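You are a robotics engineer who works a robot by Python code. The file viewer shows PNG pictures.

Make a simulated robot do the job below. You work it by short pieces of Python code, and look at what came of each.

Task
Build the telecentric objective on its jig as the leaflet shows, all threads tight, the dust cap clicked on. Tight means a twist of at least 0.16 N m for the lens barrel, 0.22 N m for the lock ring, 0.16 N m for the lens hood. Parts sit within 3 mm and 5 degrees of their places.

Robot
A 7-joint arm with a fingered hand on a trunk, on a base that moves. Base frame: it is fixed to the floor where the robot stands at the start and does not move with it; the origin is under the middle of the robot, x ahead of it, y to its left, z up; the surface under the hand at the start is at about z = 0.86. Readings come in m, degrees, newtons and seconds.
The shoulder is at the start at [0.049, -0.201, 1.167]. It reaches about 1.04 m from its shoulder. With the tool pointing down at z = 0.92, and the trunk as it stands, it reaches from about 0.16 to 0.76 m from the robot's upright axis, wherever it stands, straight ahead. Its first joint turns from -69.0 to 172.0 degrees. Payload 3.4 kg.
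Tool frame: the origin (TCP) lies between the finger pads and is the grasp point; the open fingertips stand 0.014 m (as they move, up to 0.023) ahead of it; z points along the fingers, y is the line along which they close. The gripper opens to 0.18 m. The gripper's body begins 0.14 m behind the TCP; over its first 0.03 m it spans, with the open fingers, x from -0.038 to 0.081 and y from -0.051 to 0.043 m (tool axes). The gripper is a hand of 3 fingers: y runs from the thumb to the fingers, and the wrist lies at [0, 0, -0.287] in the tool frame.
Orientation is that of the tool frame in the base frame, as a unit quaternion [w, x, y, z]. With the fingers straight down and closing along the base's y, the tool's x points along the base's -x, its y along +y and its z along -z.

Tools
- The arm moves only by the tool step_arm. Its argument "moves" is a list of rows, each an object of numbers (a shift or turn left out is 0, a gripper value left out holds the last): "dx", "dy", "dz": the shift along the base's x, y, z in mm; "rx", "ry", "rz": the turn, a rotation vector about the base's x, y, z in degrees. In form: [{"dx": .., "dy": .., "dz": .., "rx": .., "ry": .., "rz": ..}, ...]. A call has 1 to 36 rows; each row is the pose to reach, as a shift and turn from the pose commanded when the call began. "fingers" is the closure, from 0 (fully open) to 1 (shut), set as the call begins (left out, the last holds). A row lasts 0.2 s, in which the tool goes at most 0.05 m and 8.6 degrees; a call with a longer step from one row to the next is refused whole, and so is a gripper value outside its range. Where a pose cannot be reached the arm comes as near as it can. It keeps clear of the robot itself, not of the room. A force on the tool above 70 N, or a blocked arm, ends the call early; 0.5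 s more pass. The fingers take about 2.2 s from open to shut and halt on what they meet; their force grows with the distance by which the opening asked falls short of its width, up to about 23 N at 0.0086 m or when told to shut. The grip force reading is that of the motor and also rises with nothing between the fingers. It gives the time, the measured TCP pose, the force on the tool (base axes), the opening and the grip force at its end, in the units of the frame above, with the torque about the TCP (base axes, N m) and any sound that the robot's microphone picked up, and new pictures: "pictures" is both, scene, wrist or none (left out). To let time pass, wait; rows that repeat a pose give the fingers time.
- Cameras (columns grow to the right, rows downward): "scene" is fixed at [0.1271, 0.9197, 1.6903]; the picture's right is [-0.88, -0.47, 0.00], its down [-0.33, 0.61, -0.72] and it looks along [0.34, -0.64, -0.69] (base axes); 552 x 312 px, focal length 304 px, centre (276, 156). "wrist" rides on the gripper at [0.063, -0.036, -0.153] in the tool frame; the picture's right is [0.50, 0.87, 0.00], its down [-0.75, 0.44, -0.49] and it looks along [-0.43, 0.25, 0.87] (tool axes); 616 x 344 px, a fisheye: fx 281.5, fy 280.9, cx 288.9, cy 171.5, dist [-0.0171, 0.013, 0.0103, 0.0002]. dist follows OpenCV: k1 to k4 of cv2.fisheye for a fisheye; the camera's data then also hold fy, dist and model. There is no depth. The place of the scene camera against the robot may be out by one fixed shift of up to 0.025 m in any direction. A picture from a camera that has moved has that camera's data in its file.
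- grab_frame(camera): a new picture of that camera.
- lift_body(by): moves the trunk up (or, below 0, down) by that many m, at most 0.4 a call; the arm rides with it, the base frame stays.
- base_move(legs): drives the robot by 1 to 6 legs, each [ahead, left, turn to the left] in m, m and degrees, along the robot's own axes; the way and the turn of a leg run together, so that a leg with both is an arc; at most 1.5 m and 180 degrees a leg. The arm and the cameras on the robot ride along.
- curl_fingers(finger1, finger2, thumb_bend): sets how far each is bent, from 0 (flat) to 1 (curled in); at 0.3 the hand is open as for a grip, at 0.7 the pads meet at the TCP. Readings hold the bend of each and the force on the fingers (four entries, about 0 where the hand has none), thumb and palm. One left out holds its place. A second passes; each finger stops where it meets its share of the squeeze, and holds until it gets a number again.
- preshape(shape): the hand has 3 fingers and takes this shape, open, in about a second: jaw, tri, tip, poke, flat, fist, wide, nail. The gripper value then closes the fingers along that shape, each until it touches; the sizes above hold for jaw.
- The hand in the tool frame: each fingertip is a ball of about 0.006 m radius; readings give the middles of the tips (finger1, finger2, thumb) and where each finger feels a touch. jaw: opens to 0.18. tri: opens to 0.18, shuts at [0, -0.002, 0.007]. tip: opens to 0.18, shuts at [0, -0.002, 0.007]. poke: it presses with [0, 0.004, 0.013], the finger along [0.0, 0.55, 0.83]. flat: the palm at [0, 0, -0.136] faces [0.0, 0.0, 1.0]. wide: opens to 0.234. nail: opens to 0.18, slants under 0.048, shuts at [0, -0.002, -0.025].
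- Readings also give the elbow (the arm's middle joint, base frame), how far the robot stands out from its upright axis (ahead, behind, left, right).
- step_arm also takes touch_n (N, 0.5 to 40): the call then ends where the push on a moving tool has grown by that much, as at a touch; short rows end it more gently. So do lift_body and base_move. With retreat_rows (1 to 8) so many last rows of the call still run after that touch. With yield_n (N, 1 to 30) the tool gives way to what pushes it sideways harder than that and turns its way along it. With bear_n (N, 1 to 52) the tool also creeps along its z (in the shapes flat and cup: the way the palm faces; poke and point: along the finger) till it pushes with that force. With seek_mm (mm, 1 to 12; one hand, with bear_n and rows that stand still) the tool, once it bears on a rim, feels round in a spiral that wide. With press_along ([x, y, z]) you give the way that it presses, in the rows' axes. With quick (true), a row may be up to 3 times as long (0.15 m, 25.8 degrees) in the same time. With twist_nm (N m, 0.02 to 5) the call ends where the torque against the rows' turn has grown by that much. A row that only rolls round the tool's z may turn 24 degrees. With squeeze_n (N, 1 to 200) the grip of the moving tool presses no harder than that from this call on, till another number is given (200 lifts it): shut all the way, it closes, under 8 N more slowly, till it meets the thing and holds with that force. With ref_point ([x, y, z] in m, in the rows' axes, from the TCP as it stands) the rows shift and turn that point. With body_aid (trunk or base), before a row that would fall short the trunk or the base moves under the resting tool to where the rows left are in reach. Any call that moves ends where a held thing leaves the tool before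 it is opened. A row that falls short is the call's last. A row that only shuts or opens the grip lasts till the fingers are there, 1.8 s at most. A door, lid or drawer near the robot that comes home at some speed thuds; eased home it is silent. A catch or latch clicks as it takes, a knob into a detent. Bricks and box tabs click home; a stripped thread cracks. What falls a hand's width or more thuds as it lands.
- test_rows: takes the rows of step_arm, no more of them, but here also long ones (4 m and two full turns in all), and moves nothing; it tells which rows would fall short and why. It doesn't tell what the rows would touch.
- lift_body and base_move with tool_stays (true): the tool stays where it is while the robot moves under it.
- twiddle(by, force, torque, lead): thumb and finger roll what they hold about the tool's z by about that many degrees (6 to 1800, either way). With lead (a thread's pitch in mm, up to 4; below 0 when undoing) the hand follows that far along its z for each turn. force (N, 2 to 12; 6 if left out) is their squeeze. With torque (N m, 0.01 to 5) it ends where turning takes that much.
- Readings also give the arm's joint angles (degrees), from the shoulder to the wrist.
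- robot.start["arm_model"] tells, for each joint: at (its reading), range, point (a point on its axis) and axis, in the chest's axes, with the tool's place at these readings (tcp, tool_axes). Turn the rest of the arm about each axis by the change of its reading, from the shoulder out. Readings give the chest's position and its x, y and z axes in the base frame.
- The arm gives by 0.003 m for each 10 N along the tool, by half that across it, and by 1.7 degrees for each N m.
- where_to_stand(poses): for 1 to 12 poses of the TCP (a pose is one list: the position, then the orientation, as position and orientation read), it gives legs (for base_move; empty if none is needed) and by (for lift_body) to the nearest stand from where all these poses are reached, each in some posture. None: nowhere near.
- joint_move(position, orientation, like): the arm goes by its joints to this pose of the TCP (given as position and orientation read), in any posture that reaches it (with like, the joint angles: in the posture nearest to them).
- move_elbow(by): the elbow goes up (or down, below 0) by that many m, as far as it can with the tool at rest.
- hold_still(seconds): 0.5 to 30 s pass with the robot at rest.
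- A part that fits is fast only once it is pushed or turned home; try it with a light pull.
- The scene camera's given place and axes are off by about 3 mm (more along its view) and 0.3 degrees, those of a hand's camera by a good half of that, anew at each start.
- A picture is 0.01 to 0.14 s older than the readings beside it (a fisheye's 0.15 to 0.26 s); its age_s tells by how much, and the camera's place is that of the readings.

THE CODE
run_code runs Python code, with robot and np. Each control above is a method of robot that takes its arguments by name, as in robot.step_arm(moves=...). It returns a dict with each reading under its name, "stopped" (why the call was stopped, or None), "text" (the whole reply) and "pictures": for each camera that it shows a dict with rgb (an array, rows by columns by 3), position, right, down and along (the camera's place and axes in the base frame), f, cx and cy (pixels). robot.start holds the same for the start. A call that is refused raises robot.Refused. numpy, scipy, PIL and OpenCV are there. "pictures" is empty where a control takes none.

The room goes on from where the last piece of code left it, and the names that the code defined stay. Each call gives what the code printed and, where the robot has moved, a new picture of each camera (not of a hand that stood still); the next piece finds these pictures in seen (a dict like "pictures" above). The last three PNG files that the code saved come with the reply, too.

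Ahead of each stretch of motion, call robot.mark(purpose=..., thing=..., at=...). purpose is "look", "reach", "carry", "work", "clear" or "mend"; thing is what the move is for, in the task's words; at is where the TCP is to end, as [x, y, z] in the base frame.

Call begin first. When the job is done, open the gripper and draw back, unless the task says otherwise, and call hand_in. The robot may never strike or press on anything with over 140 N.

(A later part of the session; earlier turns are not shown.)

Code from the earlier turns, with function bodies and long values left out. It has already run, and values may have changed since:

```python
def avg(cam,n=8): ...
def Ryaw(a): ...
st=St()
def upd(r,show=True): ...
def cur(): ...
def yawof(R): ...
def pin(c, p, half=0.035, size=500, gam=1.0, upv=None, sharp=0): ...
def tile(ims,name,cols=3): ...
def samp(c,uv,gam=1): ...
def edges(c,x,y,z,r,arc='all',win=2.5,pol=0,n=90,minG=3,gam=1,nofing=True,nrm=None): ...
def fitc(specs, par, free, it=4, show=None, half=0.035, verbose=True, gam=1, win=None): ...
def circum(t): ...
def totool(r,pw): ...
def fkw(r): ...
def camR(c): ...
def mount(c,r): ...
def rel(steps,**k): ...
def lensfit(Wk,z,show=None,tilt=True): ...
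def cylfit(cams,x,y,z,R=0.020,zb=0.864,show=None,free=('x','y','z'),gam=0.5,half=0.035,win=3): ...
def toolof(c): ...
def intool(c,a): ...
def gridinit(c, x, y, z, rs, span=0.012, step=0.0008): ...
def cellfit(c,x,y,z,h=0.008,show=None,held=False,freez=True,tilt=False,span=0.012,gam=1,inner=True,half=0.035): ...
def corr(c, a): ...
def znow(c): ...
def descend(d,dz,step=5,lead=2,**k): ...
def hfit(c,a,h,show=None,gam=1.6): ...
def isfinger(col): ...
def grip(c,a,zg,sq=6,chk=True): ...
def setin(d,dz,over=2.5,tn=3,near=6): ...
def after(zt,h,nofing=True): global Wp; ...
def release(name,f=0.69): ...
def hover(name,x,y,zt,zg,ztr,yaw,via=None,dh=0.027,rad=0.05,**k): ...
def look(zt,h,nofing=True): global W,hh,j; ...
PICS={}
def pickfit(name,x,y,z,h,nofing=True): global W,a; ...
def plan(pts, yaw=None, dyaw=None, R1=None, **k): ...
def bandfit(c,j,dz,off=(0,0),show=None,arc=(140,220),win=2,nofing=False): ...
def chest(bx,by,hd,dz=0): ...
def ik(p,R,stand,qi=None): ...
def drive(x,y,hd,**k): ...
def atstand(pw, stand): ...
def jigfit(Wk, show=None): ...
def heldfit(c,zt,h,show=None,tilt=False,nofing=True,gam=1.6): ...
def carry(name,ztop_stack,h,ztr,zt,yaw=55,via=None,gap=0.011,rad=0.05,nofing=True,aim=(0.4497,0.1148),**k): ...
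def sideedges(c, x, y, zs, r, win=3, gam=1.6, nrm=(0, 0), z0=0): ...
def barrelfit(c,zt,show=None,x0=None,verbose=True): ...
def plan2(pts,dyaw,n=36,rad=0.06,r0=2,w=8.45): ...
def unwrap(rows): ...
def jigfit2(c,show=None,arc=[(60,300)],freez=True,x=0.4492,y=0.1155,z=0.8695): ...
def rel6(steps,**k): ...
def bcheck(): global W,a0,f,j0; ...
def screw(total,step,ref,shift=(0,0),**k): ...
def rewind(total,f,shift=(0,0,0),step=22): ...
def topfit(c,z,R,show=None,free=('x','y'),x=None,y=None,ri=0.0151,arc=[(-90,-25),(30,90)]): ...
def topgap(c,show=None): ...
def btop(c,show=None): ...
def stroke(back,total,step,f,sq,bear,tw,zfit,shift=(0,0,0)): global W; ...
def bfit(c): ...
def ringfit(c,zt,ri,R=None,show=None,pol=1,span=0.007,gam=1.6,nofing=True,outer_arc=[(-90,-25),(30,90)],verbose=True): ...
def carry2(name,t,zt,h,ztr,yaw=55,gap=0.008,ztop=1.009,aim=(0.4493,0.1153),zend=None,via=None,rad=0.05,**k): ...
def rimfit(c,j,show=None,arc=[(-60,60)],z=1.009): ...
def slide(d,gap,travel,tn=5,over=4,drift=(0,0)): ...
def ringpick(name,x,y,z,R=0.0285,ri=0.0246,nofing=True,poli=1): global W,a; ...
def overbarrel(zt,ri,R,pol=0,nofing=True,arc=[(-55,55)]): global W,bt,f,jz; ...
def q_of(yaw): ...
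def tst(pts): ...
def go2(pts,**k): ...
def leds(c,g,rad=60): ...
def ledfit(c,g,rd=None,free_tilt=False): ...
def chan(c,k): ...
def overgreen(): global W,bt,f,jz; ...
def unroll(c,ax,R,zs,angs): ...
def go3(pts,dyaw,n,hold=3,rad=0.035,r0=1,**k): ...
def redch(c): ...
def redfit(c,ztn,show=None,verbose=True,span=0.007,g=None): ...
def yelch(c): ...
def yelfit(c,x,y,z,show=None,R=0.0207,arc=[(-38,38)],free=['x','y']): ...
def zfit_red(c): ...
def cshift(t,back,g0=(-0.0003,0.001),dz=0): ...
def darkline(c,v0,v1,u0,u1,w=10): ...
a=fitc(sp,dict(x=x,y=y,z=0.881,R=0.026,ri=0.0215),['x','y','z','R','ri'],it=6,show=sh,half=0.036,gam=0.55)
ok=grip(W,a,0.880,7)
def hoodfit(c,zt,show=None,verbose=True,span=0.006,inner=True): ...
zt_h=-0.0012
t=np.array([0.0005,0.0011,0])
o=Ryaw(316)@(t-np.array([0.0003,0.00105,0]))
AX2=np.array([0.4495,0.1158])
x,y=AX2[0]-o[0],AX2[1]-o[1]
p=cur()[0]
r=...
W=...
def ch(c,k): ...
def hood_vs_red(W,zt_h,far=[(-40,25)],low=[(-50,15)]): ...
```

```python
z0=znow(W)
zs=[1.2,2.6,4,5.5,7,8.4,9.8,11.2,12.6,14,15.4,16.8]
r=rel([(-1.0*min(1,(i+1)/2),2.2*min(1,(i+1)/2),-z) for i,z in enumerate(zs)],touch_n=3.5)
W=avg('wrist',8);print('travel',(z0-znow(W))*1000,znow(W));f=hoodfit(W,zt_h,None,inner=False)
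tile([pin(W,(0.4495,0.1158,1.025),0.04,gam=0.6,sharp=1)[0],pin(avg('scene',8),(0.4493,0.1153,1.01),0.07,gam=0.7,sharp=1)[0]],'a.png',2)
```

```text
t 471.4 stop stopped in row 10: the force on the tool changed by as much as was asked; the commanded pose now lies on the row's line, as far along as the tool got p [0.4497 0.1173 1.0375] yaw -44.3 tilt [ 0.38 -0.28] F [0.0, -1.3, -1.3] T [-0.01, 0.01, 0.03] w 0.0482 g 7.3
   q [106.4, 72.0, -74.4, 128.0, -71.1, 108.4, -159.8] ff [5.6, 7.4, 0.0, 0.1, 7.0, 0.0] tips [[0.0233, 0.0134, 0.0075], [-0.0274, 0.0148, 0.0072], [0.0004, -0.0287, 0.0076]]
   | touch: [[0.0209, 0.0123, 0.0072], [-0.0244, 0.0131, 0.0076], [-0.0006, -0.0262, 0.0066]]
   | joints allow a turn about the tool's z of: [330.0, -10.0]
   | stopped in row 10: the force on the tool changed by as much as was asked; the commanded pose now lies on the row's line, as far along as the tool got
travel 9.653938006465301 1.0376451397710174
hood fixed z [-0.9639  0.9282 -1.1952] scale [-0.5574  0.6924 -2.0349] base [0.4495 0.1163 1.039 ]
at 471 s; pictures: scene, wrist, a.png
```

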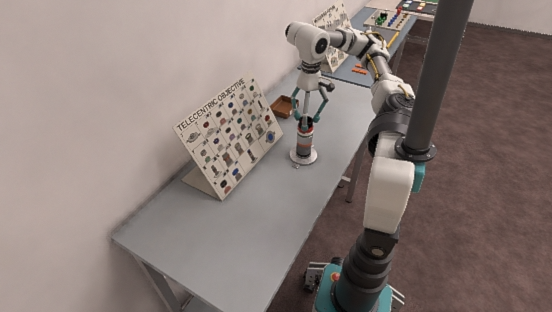

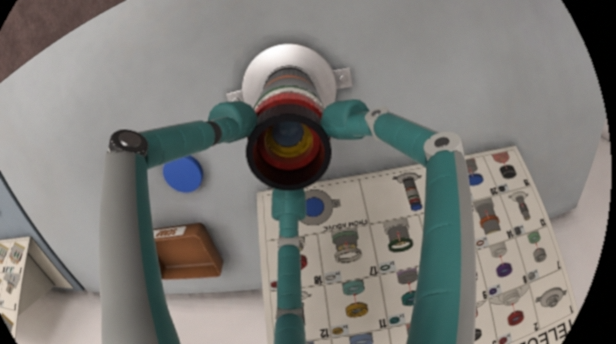

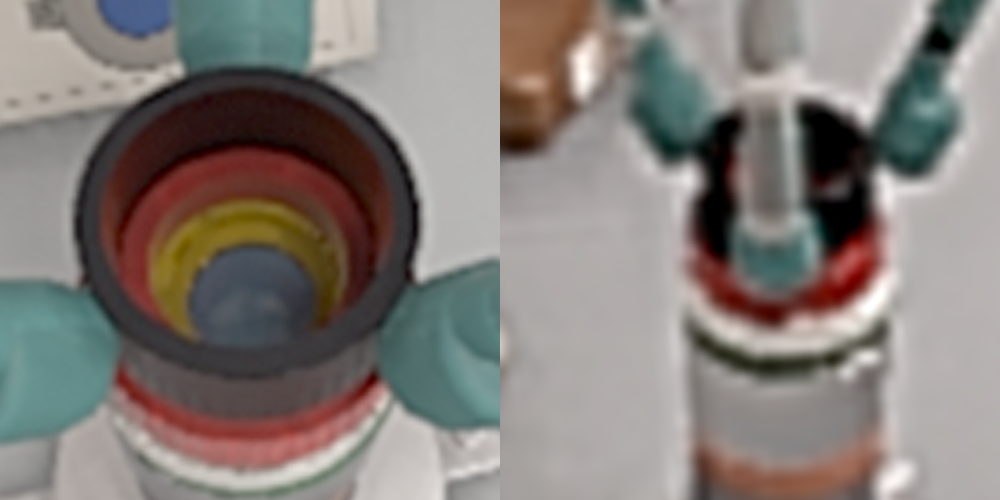

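```python
p=cur()[0];robot.mark(purpose='work',thing='lens hood',at=[float(p[0]),float(p[1]),1.034])
WH0=W;zs0=znow(W)
r=screw(302,8.4,(-0.0007,0.0004),shift=(0.25,-0.9),bear_n=2.5,twist_nm=0.13)
W=avg('wrist',8);print('sunk',(zs0-znow(W))*1000,znow(W));f=hoodfit(W,zt_h,None,inner=False)
tile([pin(W,(0.4495,0.1158,1.025),0.04,gam=0.6,sharp=1)[0],pin(avg('scene',8),(0.4493,0.1153,1.01),0.07,gam=0.7,sharp=1)[0]],'a.png',2)
```

```text
t 479.2 stop None p [0.4481 0.1176 1.0354] yaw 13.8 tilt [-0.01  0.11] F [-0.9, -1.3, 3.0] T [-0.03, -0.01, 0.01] w 0.0486 g 7.2
   q [108.7, 72.6, -77.4, 127.7, -70.9, 107.4, 141.2] ff [5.3, 6.9, 0.0, 0.0, 7.9, 0.1] tips [[0.0252, 0.0143, 0.0071], [-0.027, 0.0144, 0.0081], [-0.0002, -0.0298, 0.0072]]
   | touch: [[0.0215, 0.0122, 0.0069], [-0.0237, 0.0113, 0.007], [-0.0002, -0.0261, 0.0075]]
   | joints allow a turn about the tool's z of: [30.0, -310.0]
sunk 2.360603753995605 1.0352845360170218
hood fixed z [-0.6342  0.5594 -1.2019] scale [ 0.017   0.2392 -2.3816] base [0.4495 0.1146 1.0364]
at 479 s; pictures: scene, wrist, a.png
```

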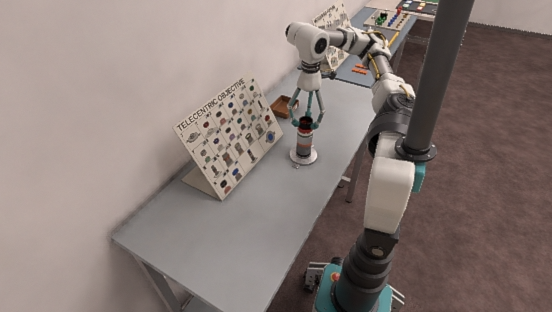

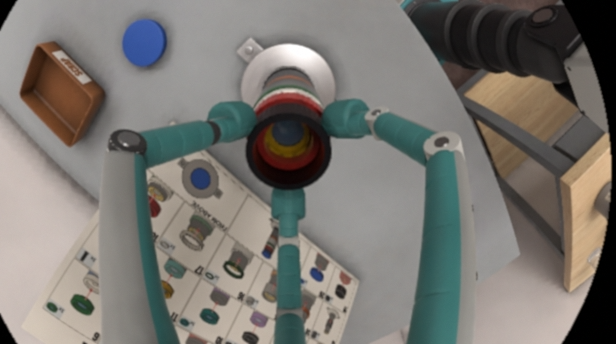

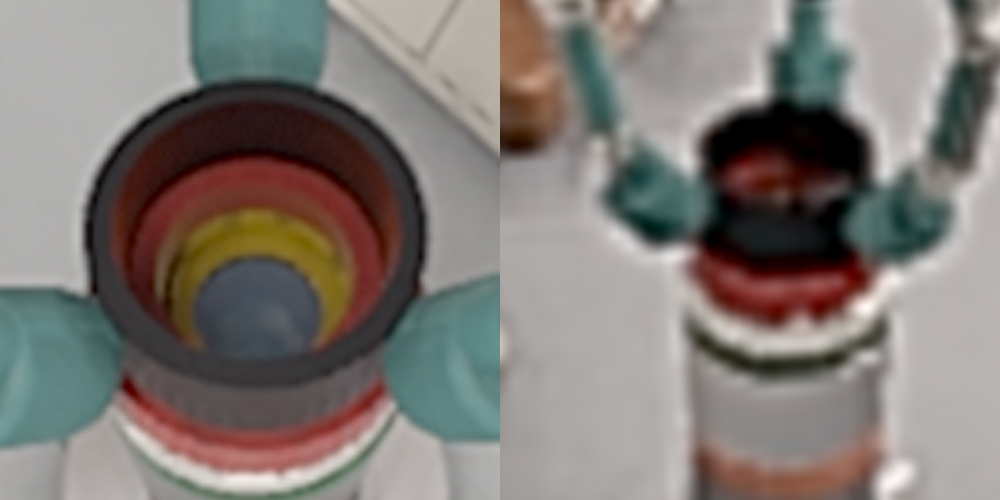

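```python
def zfit_h(c): return hoodfit(c,-0.002,None,verbose=False,inner=False)
WH1=W;zA=znow(W);f=zfit_h(W)
t=0.5*(intool(W,f)[:2]-np.array([0.0003,0.00105])+circum(st.r['fingertips'])[0])
r,ref=stroke(302,302,8.4,0.635,7,2.5,0.13,zfit_h,shift=cshift(t,302,g0=(-0.0005,0.0006),dz=0.5))
W=avg('wrist',8);f=hoodfit(W,-0.002,None,inner=False);print('z',znow(W),'sunk',(zA-znow(W))*1000)
tile([pin(WH1,(0.4495,0.1158,1.025),0.04,gam=0.6,sharp=1)[0],pin(W,(0.4495,0.1158,1.025),0.04,gam=0.6,sharp=1)[0],pin(avg('scene',8),(0.4493,0.1153,1.01),0.07,gam=0.7,sharp=1)[0]],'a.png',3)
```

```text
shift [-0.1148 -0.416 ]
t 484.4 stop None p [0.4488 0.1155 1.0361] yaw -44.3 tilt [0. 0.] F [0.1, -0.6, 0.3] T [0.01, -0.02, 0.01] w 0.0656 g 0.1
   q [92.5, 69.9, -58.7, 127.7, -72.6, 113.2, -158.2] ff [0.0, 0.0, 0.0, 0.0, 0.0, 0.0] tips [[0.0341, 0.02, 0.0074], [-0.0336, 0.019, 0.0078], [-0.0004, -0.0384, 0.0066]]
   | joints allow a turn about the tool's z of: [330.0, -10.0]
centre [-0.0003  0.0005] [-0.0009  0.0005]
t 493.7 stop None p [0.4487 0.1151 1.0326] yaw 14.1 tilt [0.43 0.28] F [0.4, -1.8, 3.0] T [0.0, -0.06, 0.01] w 0.0487 g 7.0
   q [99.0, 72.0, -66.4, 128.0, -72.2, 110.1, 141.9] ff [6.7, 5.2, 0.0, 0.0, 7.0, 0.0] tips [[0.0253, 0.0143, 0.0062], [-0.0265, 0.0151, 0.0066], [-0.0004, -0.0298, 0.0072]]
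   | touch: [[0.0214, 0.0136, 0.0062], [-0.0225, 0.0129, 0.007], [0.0003, -0.0246, 0.0063]]
   | joints allow a turn about the tool's z of: [30.0, -310.0]
hood fixed z [-0.8727  1.7719 -1.9931] scale [-0.0314  1.3277 -3.4266] base [0.45   0.1165 1.0371]
z 1.03385818552541 sunk 1.426350491611661
at 494 s; pictures: scene, wrist, a.png
```

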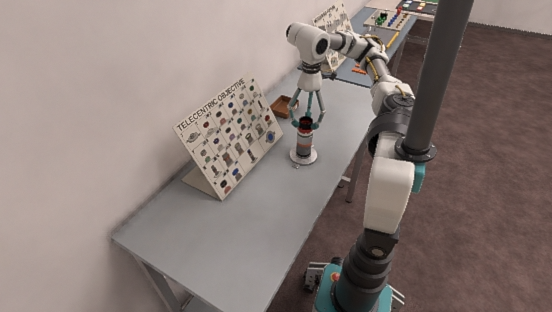

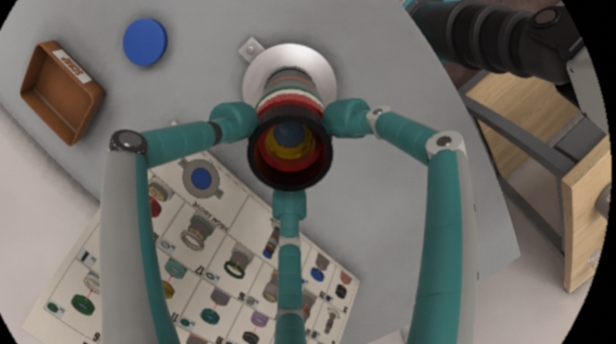

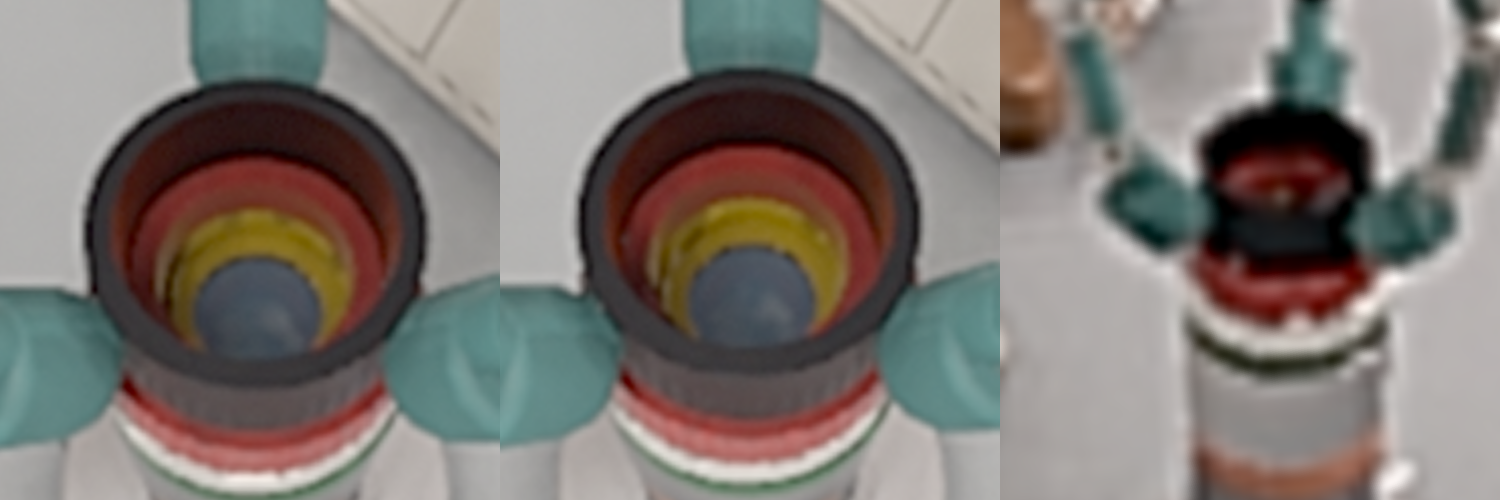

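```python
WH2=W
def hooddepth(c,zt=-0.002,show=None):
    f=hoodfit(c,zt,None,verbose=False,inner=False);cr=ch(c,0)
    sp=[dict(c=c,r='R',arc=[(-95,-22),(22,95)],pol=1,minG=1,win=2.2),dict(c=cr,r='ri',arc=[(125,235)],pol=-1,minG=1,win=2.2,nofing=False),
        dict(c=cr,r='Rn',z=lambda p:p['z']-p['d'],arc=[(-60,60)],pol=-1,minG=2,win=2.5,nofing=False)]
    f.update(Rn=0.0206,d=0.0165)
    b=fitc(sp,f,['x','y','z','d'],it=6,show=show,verbose=False,half=0.038,gam=0.6);print('hood top over neck top %.2f'%(b['d']*1000),'top z %.4f'%b['z'],intool(c,b)*1000);return b
sh=[]
for c in (WH0,WH1,WH2): hooddepth(c,show=sh)
tile(sh[1::2],'a.png',3)
```

```text
hood top over neck top 17.75 top z 1.0399 [-0.5368  0.6507 -2.077 ]
hood top over neck top 16.94 top z 1.0378 [ 0.1948  0.1066 -2.667 ]
hood top over neck top 16.00 top z 1.0388 [ 0.1011  1.2465 -3.6356]
at 494 s; pictures: a.png
```

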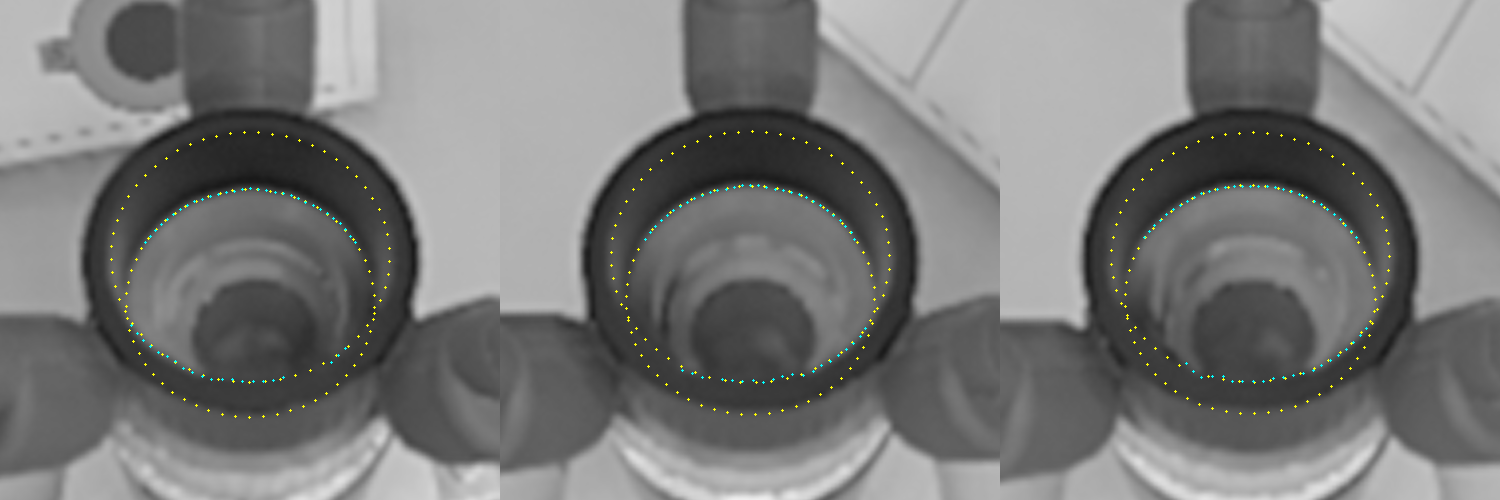

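```python
def hstroke(dz=1.0):
    global W,f
    f=hooddepth(W);t=0.5*(intool(W,f)[:2]-np.array([0.0003,0.00105])+circum(st.r['fingertips'])[0])
    back=float(np.clip(st.r['joint angles'][6]+161,0,305))
    r,ref=stroke(back,302,8.4,0.635,7,2.5,0.13,lambda c:hoodfit(c,-0.003,None,verbose=False,inner=False),shift=cshift(t,back,g0=(-0.0005,0.0006),dz=dz))
    W=avg('wrist',8);f=hooddepth(W);return r
r=hstroke(1.2)
tile([pin(W,(0.4495,0.1158,1.025),0.04,gam=0.6,sharp=1)[0],pin(avg('scene',8),(0.4493,0.1153,1.01),0.07,gam=0.7,sharp=1)[0]],'a.png',3)
```

```text
hood top over neck top 16.00 top z 1.0388 [ 0.1011  1.2465 -3.6356]
shift [-0.2517 -0.0998]
t 499.2 stop None p [0.4478 0.1159 1.0343] yaw -43.3 tilt [-0.38  0.28] F [0.7, 0.3, 0.3] T [-0.02, 0.03, 0.01] w 0.0652 g 0.0
   q [90.5, 69.8, -56.3, 127.4, -72.7, 113.9, -159.4] ff [0.0, 0.1, 0.1, 0.0, 0.0, 0.1] tips [[0.0343, 0.0199, 0.0082], [-0.034, 0.0195, 0.0066], [-0.0011, -0.0392, 0.0076]]
   | joints allow a turn about the tool's z of: [330.0, -10.0]
centre [0.0008 0.001 ] [-0.0002  0.0019]
t 508.3 stop None p [0.4499 0.1149 1.032 ] yaw 15.1 tilt [-0.33 -0.16] F [-0.4, -1.4, 1.6] T [0.01, -0.03, 0.0] w 0.0478 g 6.8
   q [98.1, 71.1, -65.5, 127.5, -72.3, 111.1, 141.5] ff [6.9, 7.0, 0.0, 0.1, 6.8, 0.1] tips [[0.0249, 0.0161, 0.0068], [-0.0252, 0.0164, 0.0071], [-0.0002, -0.0289, 0.0071]]
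   | touch: [[0.0216, 0.0137, 0.0065], [-0.023, 0.0126, 0.0063], [0.0, -0.0247, 0.0067]]
   | joints allow a turn about the tool's z of: [30.0, -310.0]
hood top over neck top 15.07 top z 1.0370 [ 1.3645  1.2878 -5.2175]
at 508 s; pictures: scene, wrist, a.png
```

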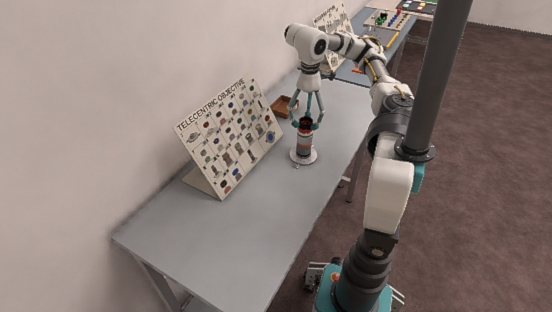

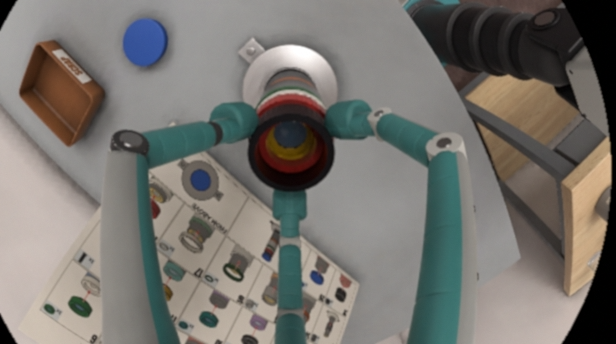

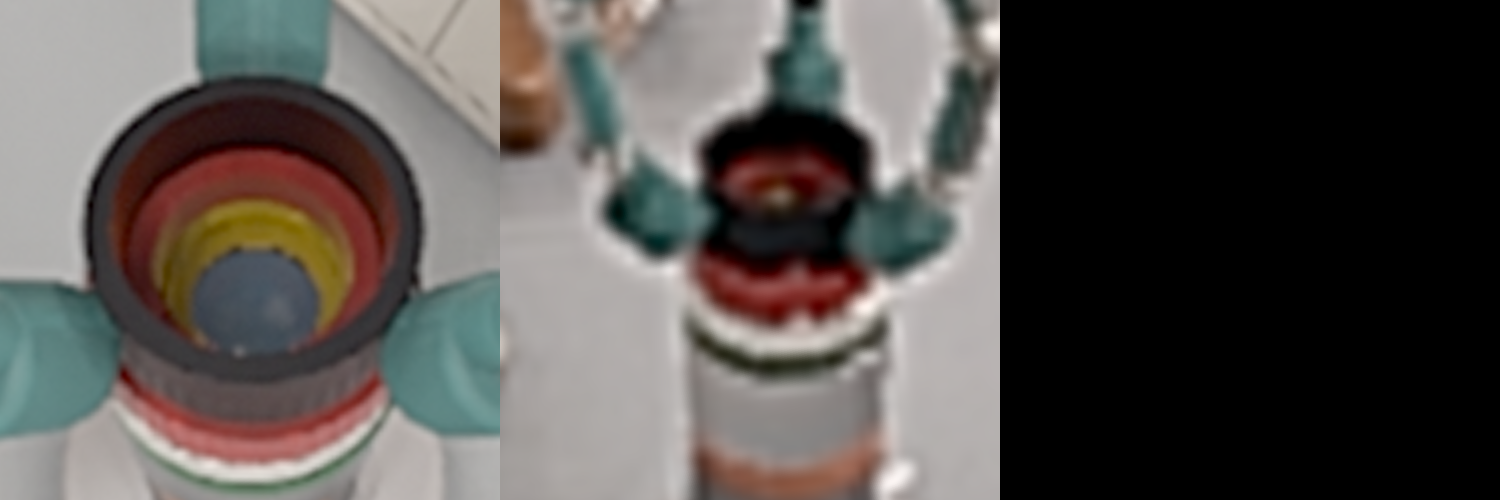

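```python
r=hstroke(2.2)
tile([pin(W,(0.4495,0.1158,1.025),0.04,gam=0.6,sharp=1)[0],pin(avg('scene',8),(0.4493,0.1153,1.01),0.07,gam=0.7,sharp=1)[0]],'a.png',2)
```

```text
hood top over neck top 15.07 top z 1.0370 [ 1.3645  1.2878 -5.2175]
shift [-1.3302  0.0363]
t 513.8 stop None p [0.4495 0.1152 1.0346] yaw -42.5 tilt [0. 0.] F [-0.5, -0.3, -0.4] T [-0.01, -0.01, 0.01] w 0.0655 g 0.2
   q [91.4, 70.4, -58.2, 127.7, -73.1, 113.0, -160.5] ff [0.0, 0.1, 0.0, 0.1, 0.1, 0.0] tips [[0.0329, 0.0195, 0.0066], [-0.0332, 0.0196, 0.0074], [0.0005, -0.0392, 0.0067]]
   | joints allow a turn about the tool's z of: [330.0, -10.0]
centre [0.0008 0.001 ] [-0.      0.0018]
t 520.1 stop stopped in row 22: the torque grew by the amount asked; the commanded pose is now the measured one p [0.4495 0.1171 1.0325] yaw 150.8 tilt [ 0. -0.] F [2.5, -1.5, 1.0] T [0.01, -0.01, 0.08] w 0.0489 g 7.0
   q [94.5, 70.6, -62.0, 127.8, -73.0, 111.6, 6.0] ff [6.5, 6.6, 0.0, 0.1, 6.4, 0.0] tips [[0.0263, 0.0165, 0.0063], [-0.0262, 0.0149, 0.0071], [-0.0002, -0.0284, 0.0063]]
   | touch: [[0.0229, 0.0128, 0.0069], [-0.0227, 0.0136, 0.0064], [0.0005, -0.0256, 0.0057]]
   | joints allow a turn about the tool's z of: [170.0, -170.0]
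   | stopped in row 22: the torque grew by the amount asked; the commanded pose is now the measured one
hood top over neck top 15.20 top z 1.0372 [ 2.5758  1.7036 -4.4828]
at 520 s; pictures: scene, wrist, a.png
```

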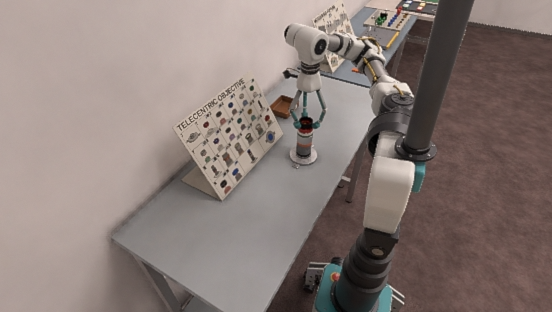

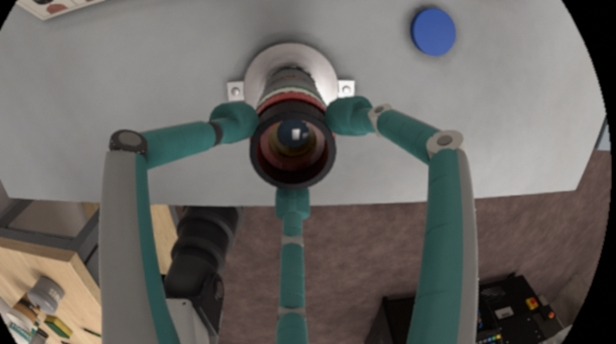

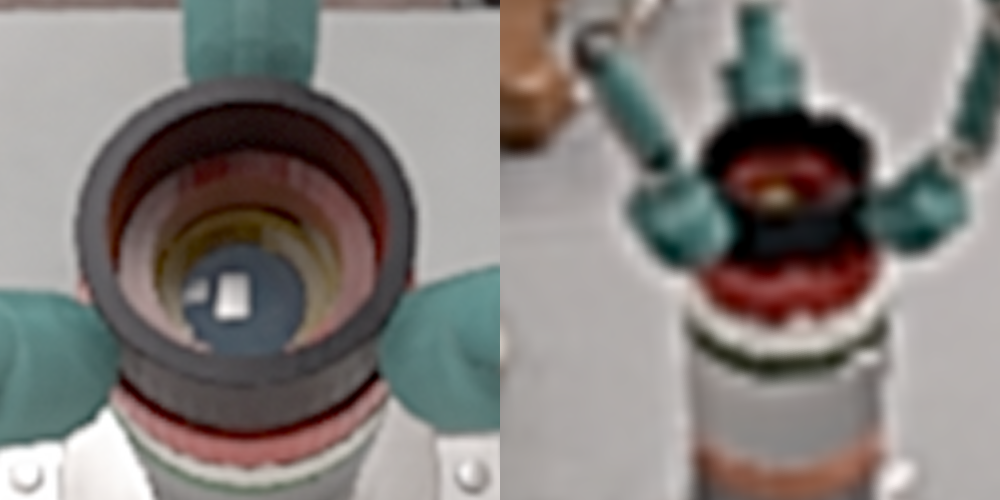

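```python
t=0.5*(intool(W,f)[:2]-np.array([0.0003,0.00105])+circum(st.r['fingertips'])[0]);t=0.7*t
r=upd(robot.step_arm(moves=[dict(dx=0.6,dy=-0.35)]*2,fingers=1.0,squeeze_n=13))
y0=yawof(cur()[1])
r=screw(54,1.8,t,twist_nm=0.22)
print('turned',y0-yawof(cur()[1]))
```

```text
t 520.5 stop None p [0.4496 0.1169 1.0324] yaw 151.1 tilt [ 0. -0.] F [2.3, -0.8, 1.0] T [0.01, 0.01, 0.09] w 0.0482 g 13.0
   q [94.4, 70.6, -61.9, 127.8, -73.0, 111.6, 5.7] ff [10.4, 10.1, 0.0, 0.0, 10.4, 0.0] tips [[0.0263, 0.0165, 0.0063], [-0.0257, 0.014, 0.0077], [0.0001, -0.0279, 0.006]]
   | touch: [[0.0229, 0.0134, 0.0067], [-0.0226, 0.0127, 0.0077], [0.0013, -0.0247, 0.0061]]
   | joints allow a turn about the tool's z of: [170.0, -170.0]
t 523.1 stop stopped in row 7: the torque grew by the amount asked; the commanded pose is now the measured one p [0.4495 0.1168 1.0323] yaw 141.8 tilt [-0.18  0.18] F [2.1, -2.3, 0.7] T [-0.02, -0.03, 0.29] w 0.0484 g 13.0
   q [94.5, 70.7, -62.1, 127.7, -72.9, 111.5, 14.9] ff [11.8, 12.5, 0.1, 0.0, 12.8, 0.1] tips [[0.0259, 0.014, 0.0062], [-0.0251, 0.0153, 0.007], [0.0002, -0.0284, 0.006]]
   | touch: [[0.0229, 0.0122, 0.0068], [-0.0221, 0.0138, 0.0071], [-0.0001, -0.0259, 0.0058]]
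   | joints allow a turn about the tool's z of: [160.0, -180.0]
   | stopped in row 7: the torque grew by the amount asked; the commanded pose is now the measured one
turned 9.323351511979297
at 523 s; pictures: scene, wrist
```

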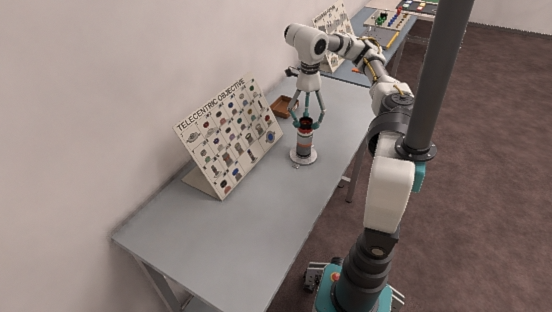

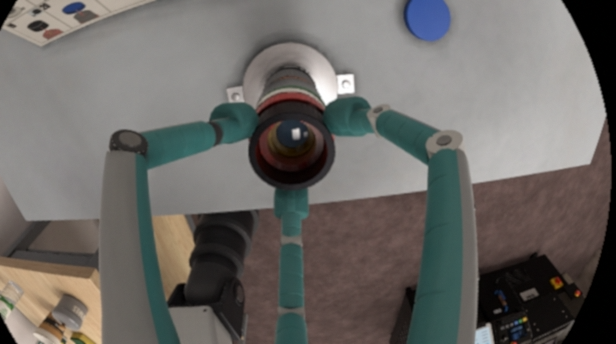

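```python
r=release('lens hood',0.58)
robot.mark(purpose='reach',thing='dust cap',at=[0.523,-0.058,0.8745])
p=cur()[0]
r=go2([(p[0],p[1],1.062),(0.475,0.035,1.058),(0.515,-0.045,0.96),(0.523,-0.058,0.93),(0.523,-0.058,0.899)],dyaw=0,rad=0.022,hold=3)
if r:
    W=avg('wrist',8);PICS['cap']=W
    tile([pin(W,(0.523,-0.058,0.868),0.045,sharp=1)[0],pin(avg('scene',8),(0.4493,0.1153,0.98),0.09,gam=0.7,sharp=1)[0]],'a.png',2)
```

```text
t 527.4 stop None p [ 0.5222 -0.0592  0.8998] yaw 141.5 tilt [0.04 0.11] F [-0.5, -1.2, -0.6] T [0.01, -0.01, 0.03] w 0.0757 g 0.1
   q [76.4, 92.7, -68.8, 112.2, -88.7, 91.8, -25.2] ff [0.0, 0.0, 0.1, 0.0, 0.0, 0.0] tips [[0.0382, 0.0226, 0.0072], [-0.0382, 0.022, 0.0069], [0.0002, -0.0437, 0.0075]]
   | mean force: [-0.13, 0.39, -0.02]
   | joints allow a turn about the tool's z of: [190.0, -140.0]
at 527 s; pictures: scene, wrist, a.png
```

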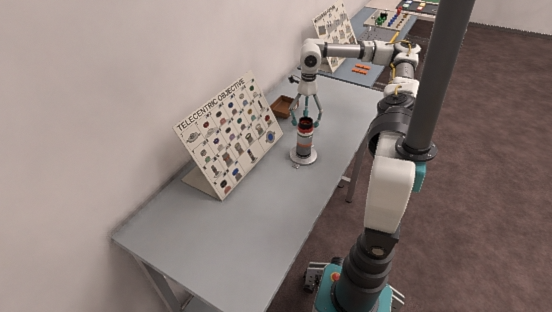

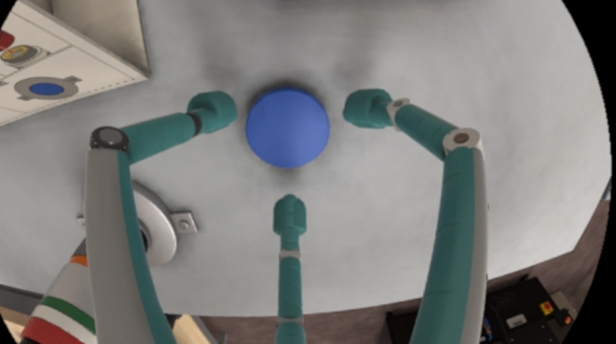

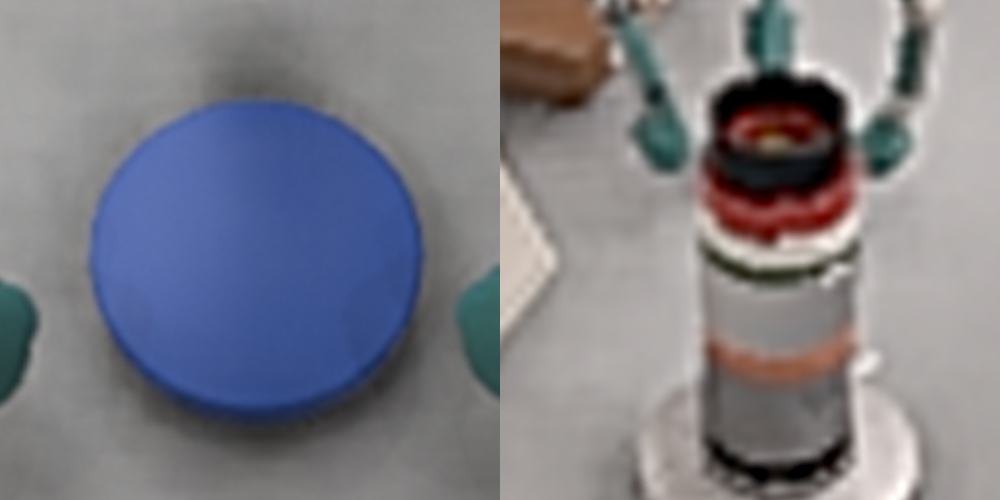

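```python
def bluech(c):
    d=dict(c);im=c['f32'];g=np.clip(100+1.2*(im[...,2]-im[...,0]),0,255);d['f32']=np.repeat(g[...,None],3,2).astype(np.float32);d['rgb']=d['f32'].astype(np.uint8);return d
sh=[];Wb2=bluech(W)
x,y=gridinit(Wb2,0.523,-0.058,0.871,[(0.029,0,-85,85)],0.006,0.0005);print(x,y)
sp=[dict(c=Wb2,r='R',arc=[(-100,100)],pol=-1,minG=1,win=2.5,nofing=False),dict(c=Wb2,r='R',z=0.8604,arc=[(130,230)],pol=-1,minG=1,win=3,nofing=False),dict(c=ch(W,1),r='R',arc=[(145,215)],pol=-1,minG=1,win=1.8,nofing=False,w=0.5)]
a=fitc(sp,dict(x=x,y=y,z=0.871,R=0.029),['x','y','z','R'],it=6,show=sh,half=0.04)
print(intool(W,a)*1000,toolof(W)[0])
sh.append(pin(W,(0.4495,0.1155,0.975),0.065,sharp=1)[0]);tile(sh,'a.png',3)
```

```text
0.523 -0.056999999999999995
{'x': 0.5211, 'y': -0.05669, 'z': 0.86484, 'R': 0.03028} n [51, 26, 18] med|res| px 0.20
[-0.4185 -0.3062 35.5205] [ 0.5212 -0.0572  0.9004]
at 527 s; pictures: a.png
```

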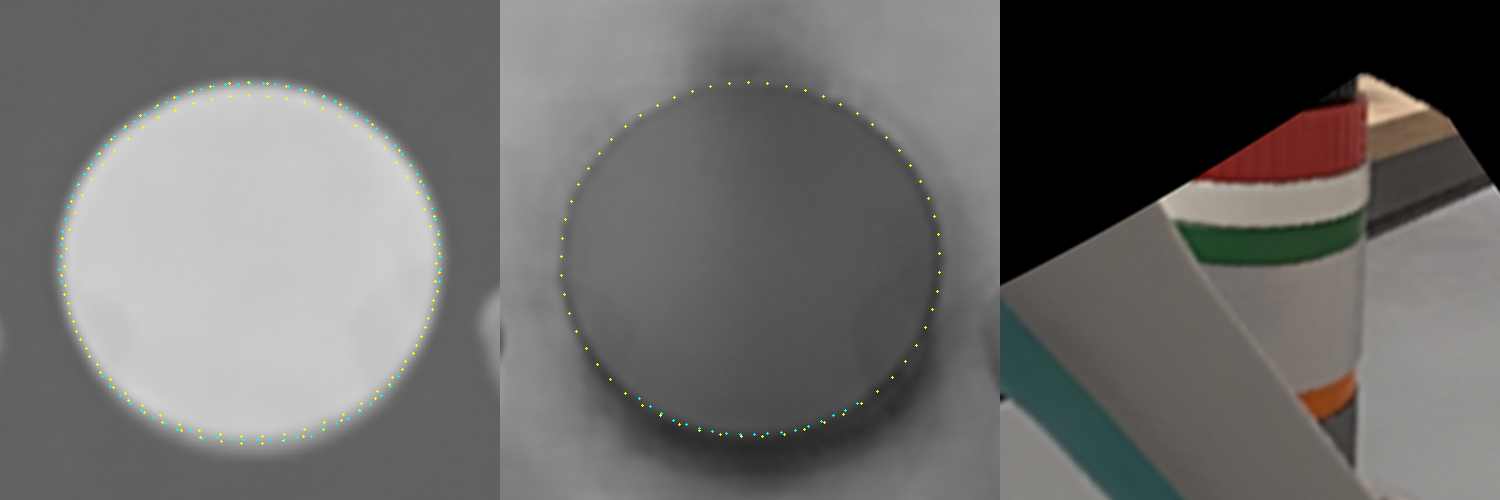

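```python
def bluemask(c):
    d=dict(c);im=c['f32'];g=255*np.clip(((im[...,2]-im[...,0])/(im[...,2]+im[...,0]+10)+0.03)/0.36,0,1);d['f32']=np.repeat(g[...,None],3,2).astype(np.float32);d['rgb']=d['f32'].astype(np.uint8);return d
sh=[];Wm=bluemask(W)
sp=[dict(c=Wb2,r='R',arc=[(-100,100)],pol=-1,minG=1,win=2.5,nofing=False),dict(c=Wm,r='R',z=0.8604,arc=[(135,225)],pol=-1,minG=1,win=2.5,nofing=False),dict(c=ch(W,1),r='R',arc=[(145,215)],pol=-1,minG=1,win=1.8,nofing=False,w=0.5)]
a=fitc(sp,dict(x=0.5235,y=-0.057,z=0.872,R=0.029),['x','y','z','R'],it=6,show=sh,half=0.04)
print(intool(W,a)*1000);tile(sh,'a.png',3)
c=PICS['silver'];sh=[]
```

```text
{'x': 0.52355, 'y': -0.05705, 'z': 0.87153, 'R': 0.02912} n [51, 23, 18] med|res| px 0.14
[ 1.7227 -1.5593 28.8297]
at 527 s; pictures: a.png
```

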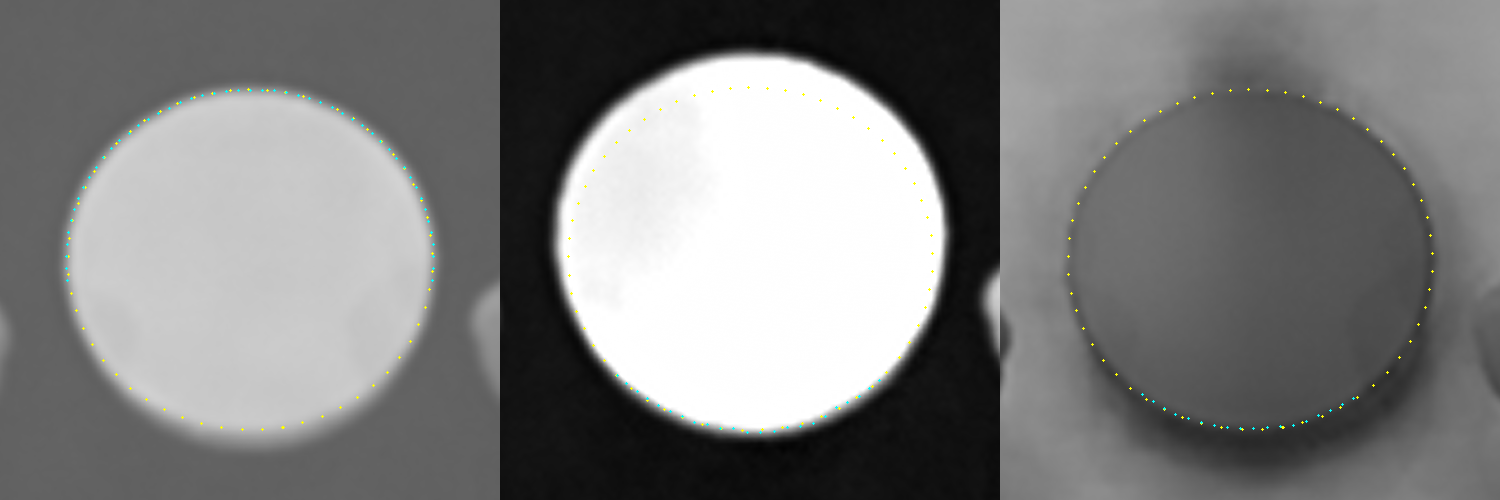

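```python
CAP=dict(a)
ok=grip(W,a,0.8738,10)
def capfit(c,zt,show=None,verbose=True):
    p,Rt=toolof(c);g=p+Rt@np.array([0,0.002,zt]);B=bluech(c)
    x,y=gridinit(B,g[0],g[1],g[2],[(0.0291,0,-95,-25),(0.0291,0,25,95)],0.005,0.0004)
    sp=[dict(c=B,r='R',arc=[(-100,-22),(22,100)],pol=-1,minG=2,win=2.2,nofing=False),dict(c=ch(c,1),r='R',arc=[(145,215)],pol=-1,minG=1,win=1.8,nofing=False,w=0.7)]
    f=fitc(sp,dict(x=x,y=y,z=g[2],R=0.02912),['x','y'],it=6,verbose=False,show=show,half=0.04);b=fitc(sp,f,['x','y','z'],it=4,verbose=False)
    if verbose: print('cap fixed z',intool(c,f)*1000,'scale',intool(c,b)*1000,'base',np.array([f['x'],f['y'],f['z']]))
    return f
if ok:
    W=avg('wrist',8);zt_c=znow(W)-0.8715;print(toolof(W)[0],zt_c);sh=[]
    f=capfit(W,zt_c,sh);print(circum(st.r['fingertips']));tile(sh,'a.png',2)
```

```text
corr [3.2562 0.0403]
t 529.1 stop None p [ 0.5262 -0.0591  0.8737] yaw 141.5 tilt [0.15 0.07] F [0.1, 0.0, 1.4] T [0.02, 0.0, -0.03] w 0.0754 g 0.0
   q [74.2, 92.3, -70.4, 111.7, -90.2, 88.2, -25.3] ff [0.4, 0.6, 0.0, 0.0, 0.1, 0.1] tips [[0.0382, 0.0226, 0.0072], [-0.0382, 0.022, 0.0069], [0.0002, -0.0437, 0.0075]]
   | touch: [[0.0381, 0.0239, 0.0144], [-0.0392, 0.0237, 0.0144], -]
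   | joints allow a turn about the tool's z of: [190.0, -140.0]
still there? 0.99
t 530.6 stop None p [ 0.5258 -0.0589  0.8734] yaw 141.5 tilt [ 0. -0.] F [-0.7, -0.6, 0.7] T [-0.01, 0.0, -0.01] w 0.0549 g 10.1
   q [74.2, 92.2, -70.5, 111.7, -90.2, 88.3, -25.3] ff [7.4, 8.4, 0.1, 0.0, 7.1, 0.1] tips [[0.0285, 0.0166, 0.0076], [-0.029, 0.0162, 0.0065], [0.0009, -0.0304, 0.0062]]
   | mean force: [-0.32, -0.35, 1.85]
   | touch: [[0.0251, 0.015, 0.0074], [-0.0264, 0.0153, 0.0073], [-0.0006, -0.0275, 0.0057]]
   | joints allow a turn about the tool's z of: [190.0, -140.0]
[ 0.524  -0.0576  0.8733] 0.0018355684308042353
cap fixed z [1.4964 2.1575 1.8347] scale [0.7827 2.5955 3.0457] base [ 0.5238 -0.0603  0.8714]
(array([-0.0001,  0.0018]), np.float64(0.03223664450145858))
at 531 s; pictures: scene, wrist, a.png
```

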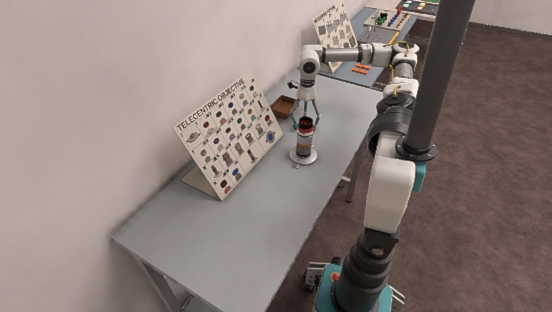

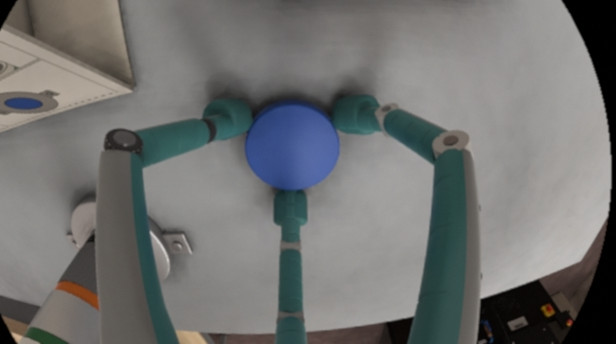

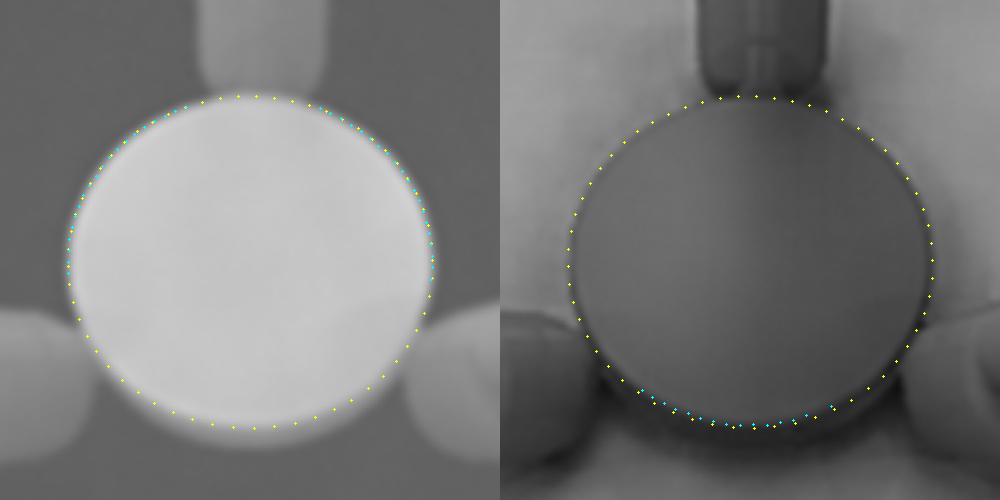

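```python
zt_c=0.0028;t=np.array([0.0009,0.0025,0]);yw=yawof(cur()[1])
o=Ryaw(yw)@(t-np.array([0.0003,0.00105,0]));AX3=np.array([0.4497,0.1155])
x,y=AX3[0]-o[0],AX3[1]-o[1]
robot.mark(purpose='carry',thing='dust cap',at=[float(x),float(y),1.043])
p=cur()[0]
r=go2([(p[0],p[1],0.93),(0.512,-0.04,0.97),(0.476,0.032,1.066),(x,y,1.066),(x,y,1.058)],dyaw=0,rad=0.025,hold=3)
if r:
    W=avg('wrist',10);sh=[];f=capfit(W,zt_c,sh)
    jz=jigfit2(W,sh,arc=[(105,160),(200,255)]);print('jig - cap',(jz['x']-f['x'])*1000,(jz['y']-f['y'])*1000)
    sh.append(pin(W,(jz['x'],jz['y'],1.025),0.04,gam=0.6,sharp=1)[0]);sh.append(pin(avg('scene',10),(0.4493,0.1153,1.02),0.07,gam=0.7,sharp=1)[0]);tile(sh[1:],'a.png',4)
```

```text
t 533.7 stop None p [0.449  0.1168 1.0579] yaw 141.5 tilt [0.04 0.11] F [0.0, 0.4, -0.8] T [0.03, 0.02, 0.02] w 0.0547 g 10.1
   q [102.8, 70.2, -66.8, 125.9, -69.4, 112.5, 15.4] ff [8.3, 8.5, 0.0, 0.1, 8.0, 0.0] tips [[0.0285, 0.0166, 0.0076], [-0.029, 0.0162, 0.0065], [0.0009, -0.0304, 0.0062]]
   | mean force: [0.2, -0.28, -0.28]
   | touch: [[0.026, 0.0161, 0.0071], [-0.0263, 0.0164, 0.0058], [-0.0004, -0.0264, 0.0052]]
   | joints allow a turn about the tool's z of: [160.0, -180.0]
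cap fixed z [0.1206 2.8417 2.7989] scale [-0.1077  2.9253  3.2369] base [0.4466 0.1153 1.0552]
{'x': 0.44994, 'y': 0.11665, 'z': 0.86321, 'R': 0.055} n [27] med|res| px 0.11
jig - cap 3.315610962059179 1.3254901514984652
at 534 s; pictures: scene, wrist, a.png
```

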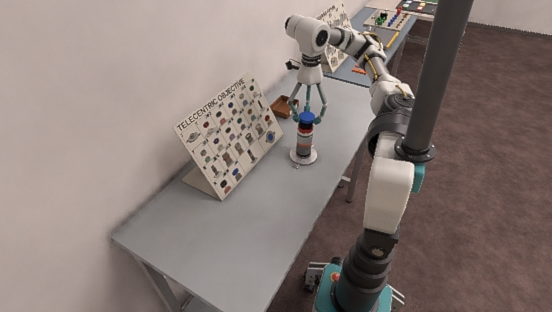

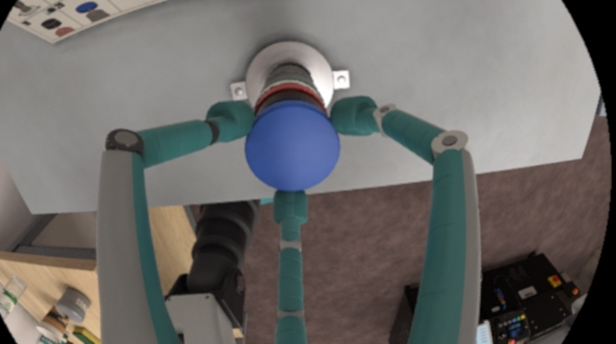

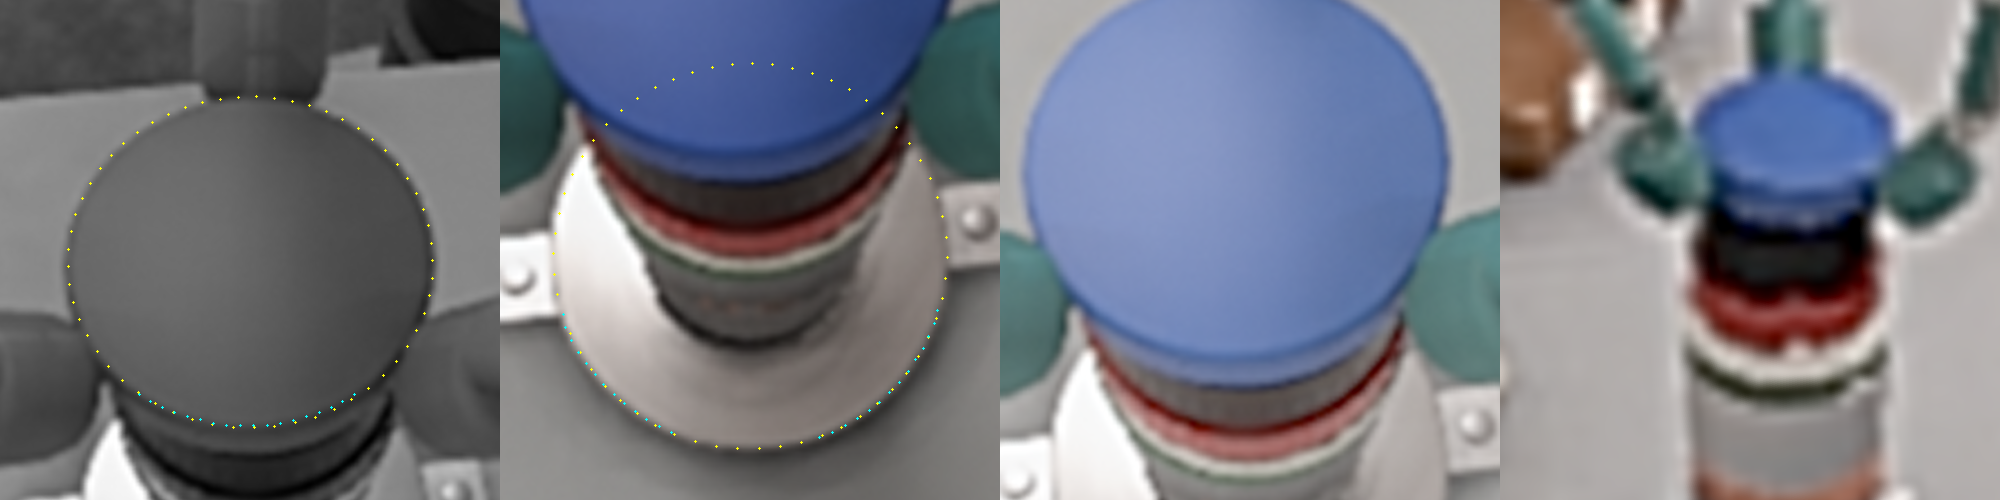

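```python
def nearred(c,x,y,dz=0,show=None):
    return fitc([dict(c=ch(c,1),r='R',arc=[(128,232)],pol=1,minG=5,win=3,nofing=False)],dict(x=x,y=y,z=0.9996+dz,R=0.02814),['x','y'],it=7,show=show,half=0.038,gam=0.7,verbose=False)
sh=[]
for c in (WH0,WH1,WH2):
    b=hooddepth(c);n=nearred(c,b['x'],b['y']);R_=Ryaw(yawof(toolof(c)[1]));print('   red - hood in tool axes',(R_.T@np.array([n['x']-b['x'],n['y']-b['y'],0]))[:2]*1000)
n=nearred(W,0.4485,0.116,show=sh);R_=Ryaw(yawof(toolof(W)[1]));d=np.array([n['x']-f['x'],n['y']-f['y'],0]);print('red - cap base',d*1000,'tool',R_.T@d*1000)
j=fitc([dict(c=W,r='R',arc=[(85,140),(220,275)],pol=-1,minG=3,win=2.5)],dict(x=0.448,y=0.116,z=0.8688,R=0.055),['x','y'],it=6,show=sh,half=0.07);print('jig - cap',(j['x']-f['x'])*1000,(j['y']-f['y'])*1000)
print(toolof(W)[0],cur()[0]);tile(sh,'a.png',2)
```

```text
hood top over neck top 17.75 top z 1.0399 [-0.5368  0.6507 -2.077 ]
   red - hood in tool axes [ 0.7334 -0.1098]
hood top over neck top 16.94 top z 1.0378 [ 0.1948  0.1066 -2.667 ]
   red - hood in tool axes [0.3958 0.035 ]
hood top over neck top 16.00 top z 1.0388 [ 0.1011  1.2465 -3.6356]
   red - hood in tool axes [0.241  0.3666]
red - cap base [4.3702 1.1811 0.    ] tool [ 2.6851 -3.6447  0.    ]
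{'x': 0.44958, 'y': 0.11652, 'z': 0.8688, 'R': 0.055} n [21] med|res| px 0.20
jig - cap 2.9554395982194226 1.1917635431717004
[0.4483 0.1176 1.058 ] [0.449  0.1168 1.0579]
at 534 s; pictures: a.png
```

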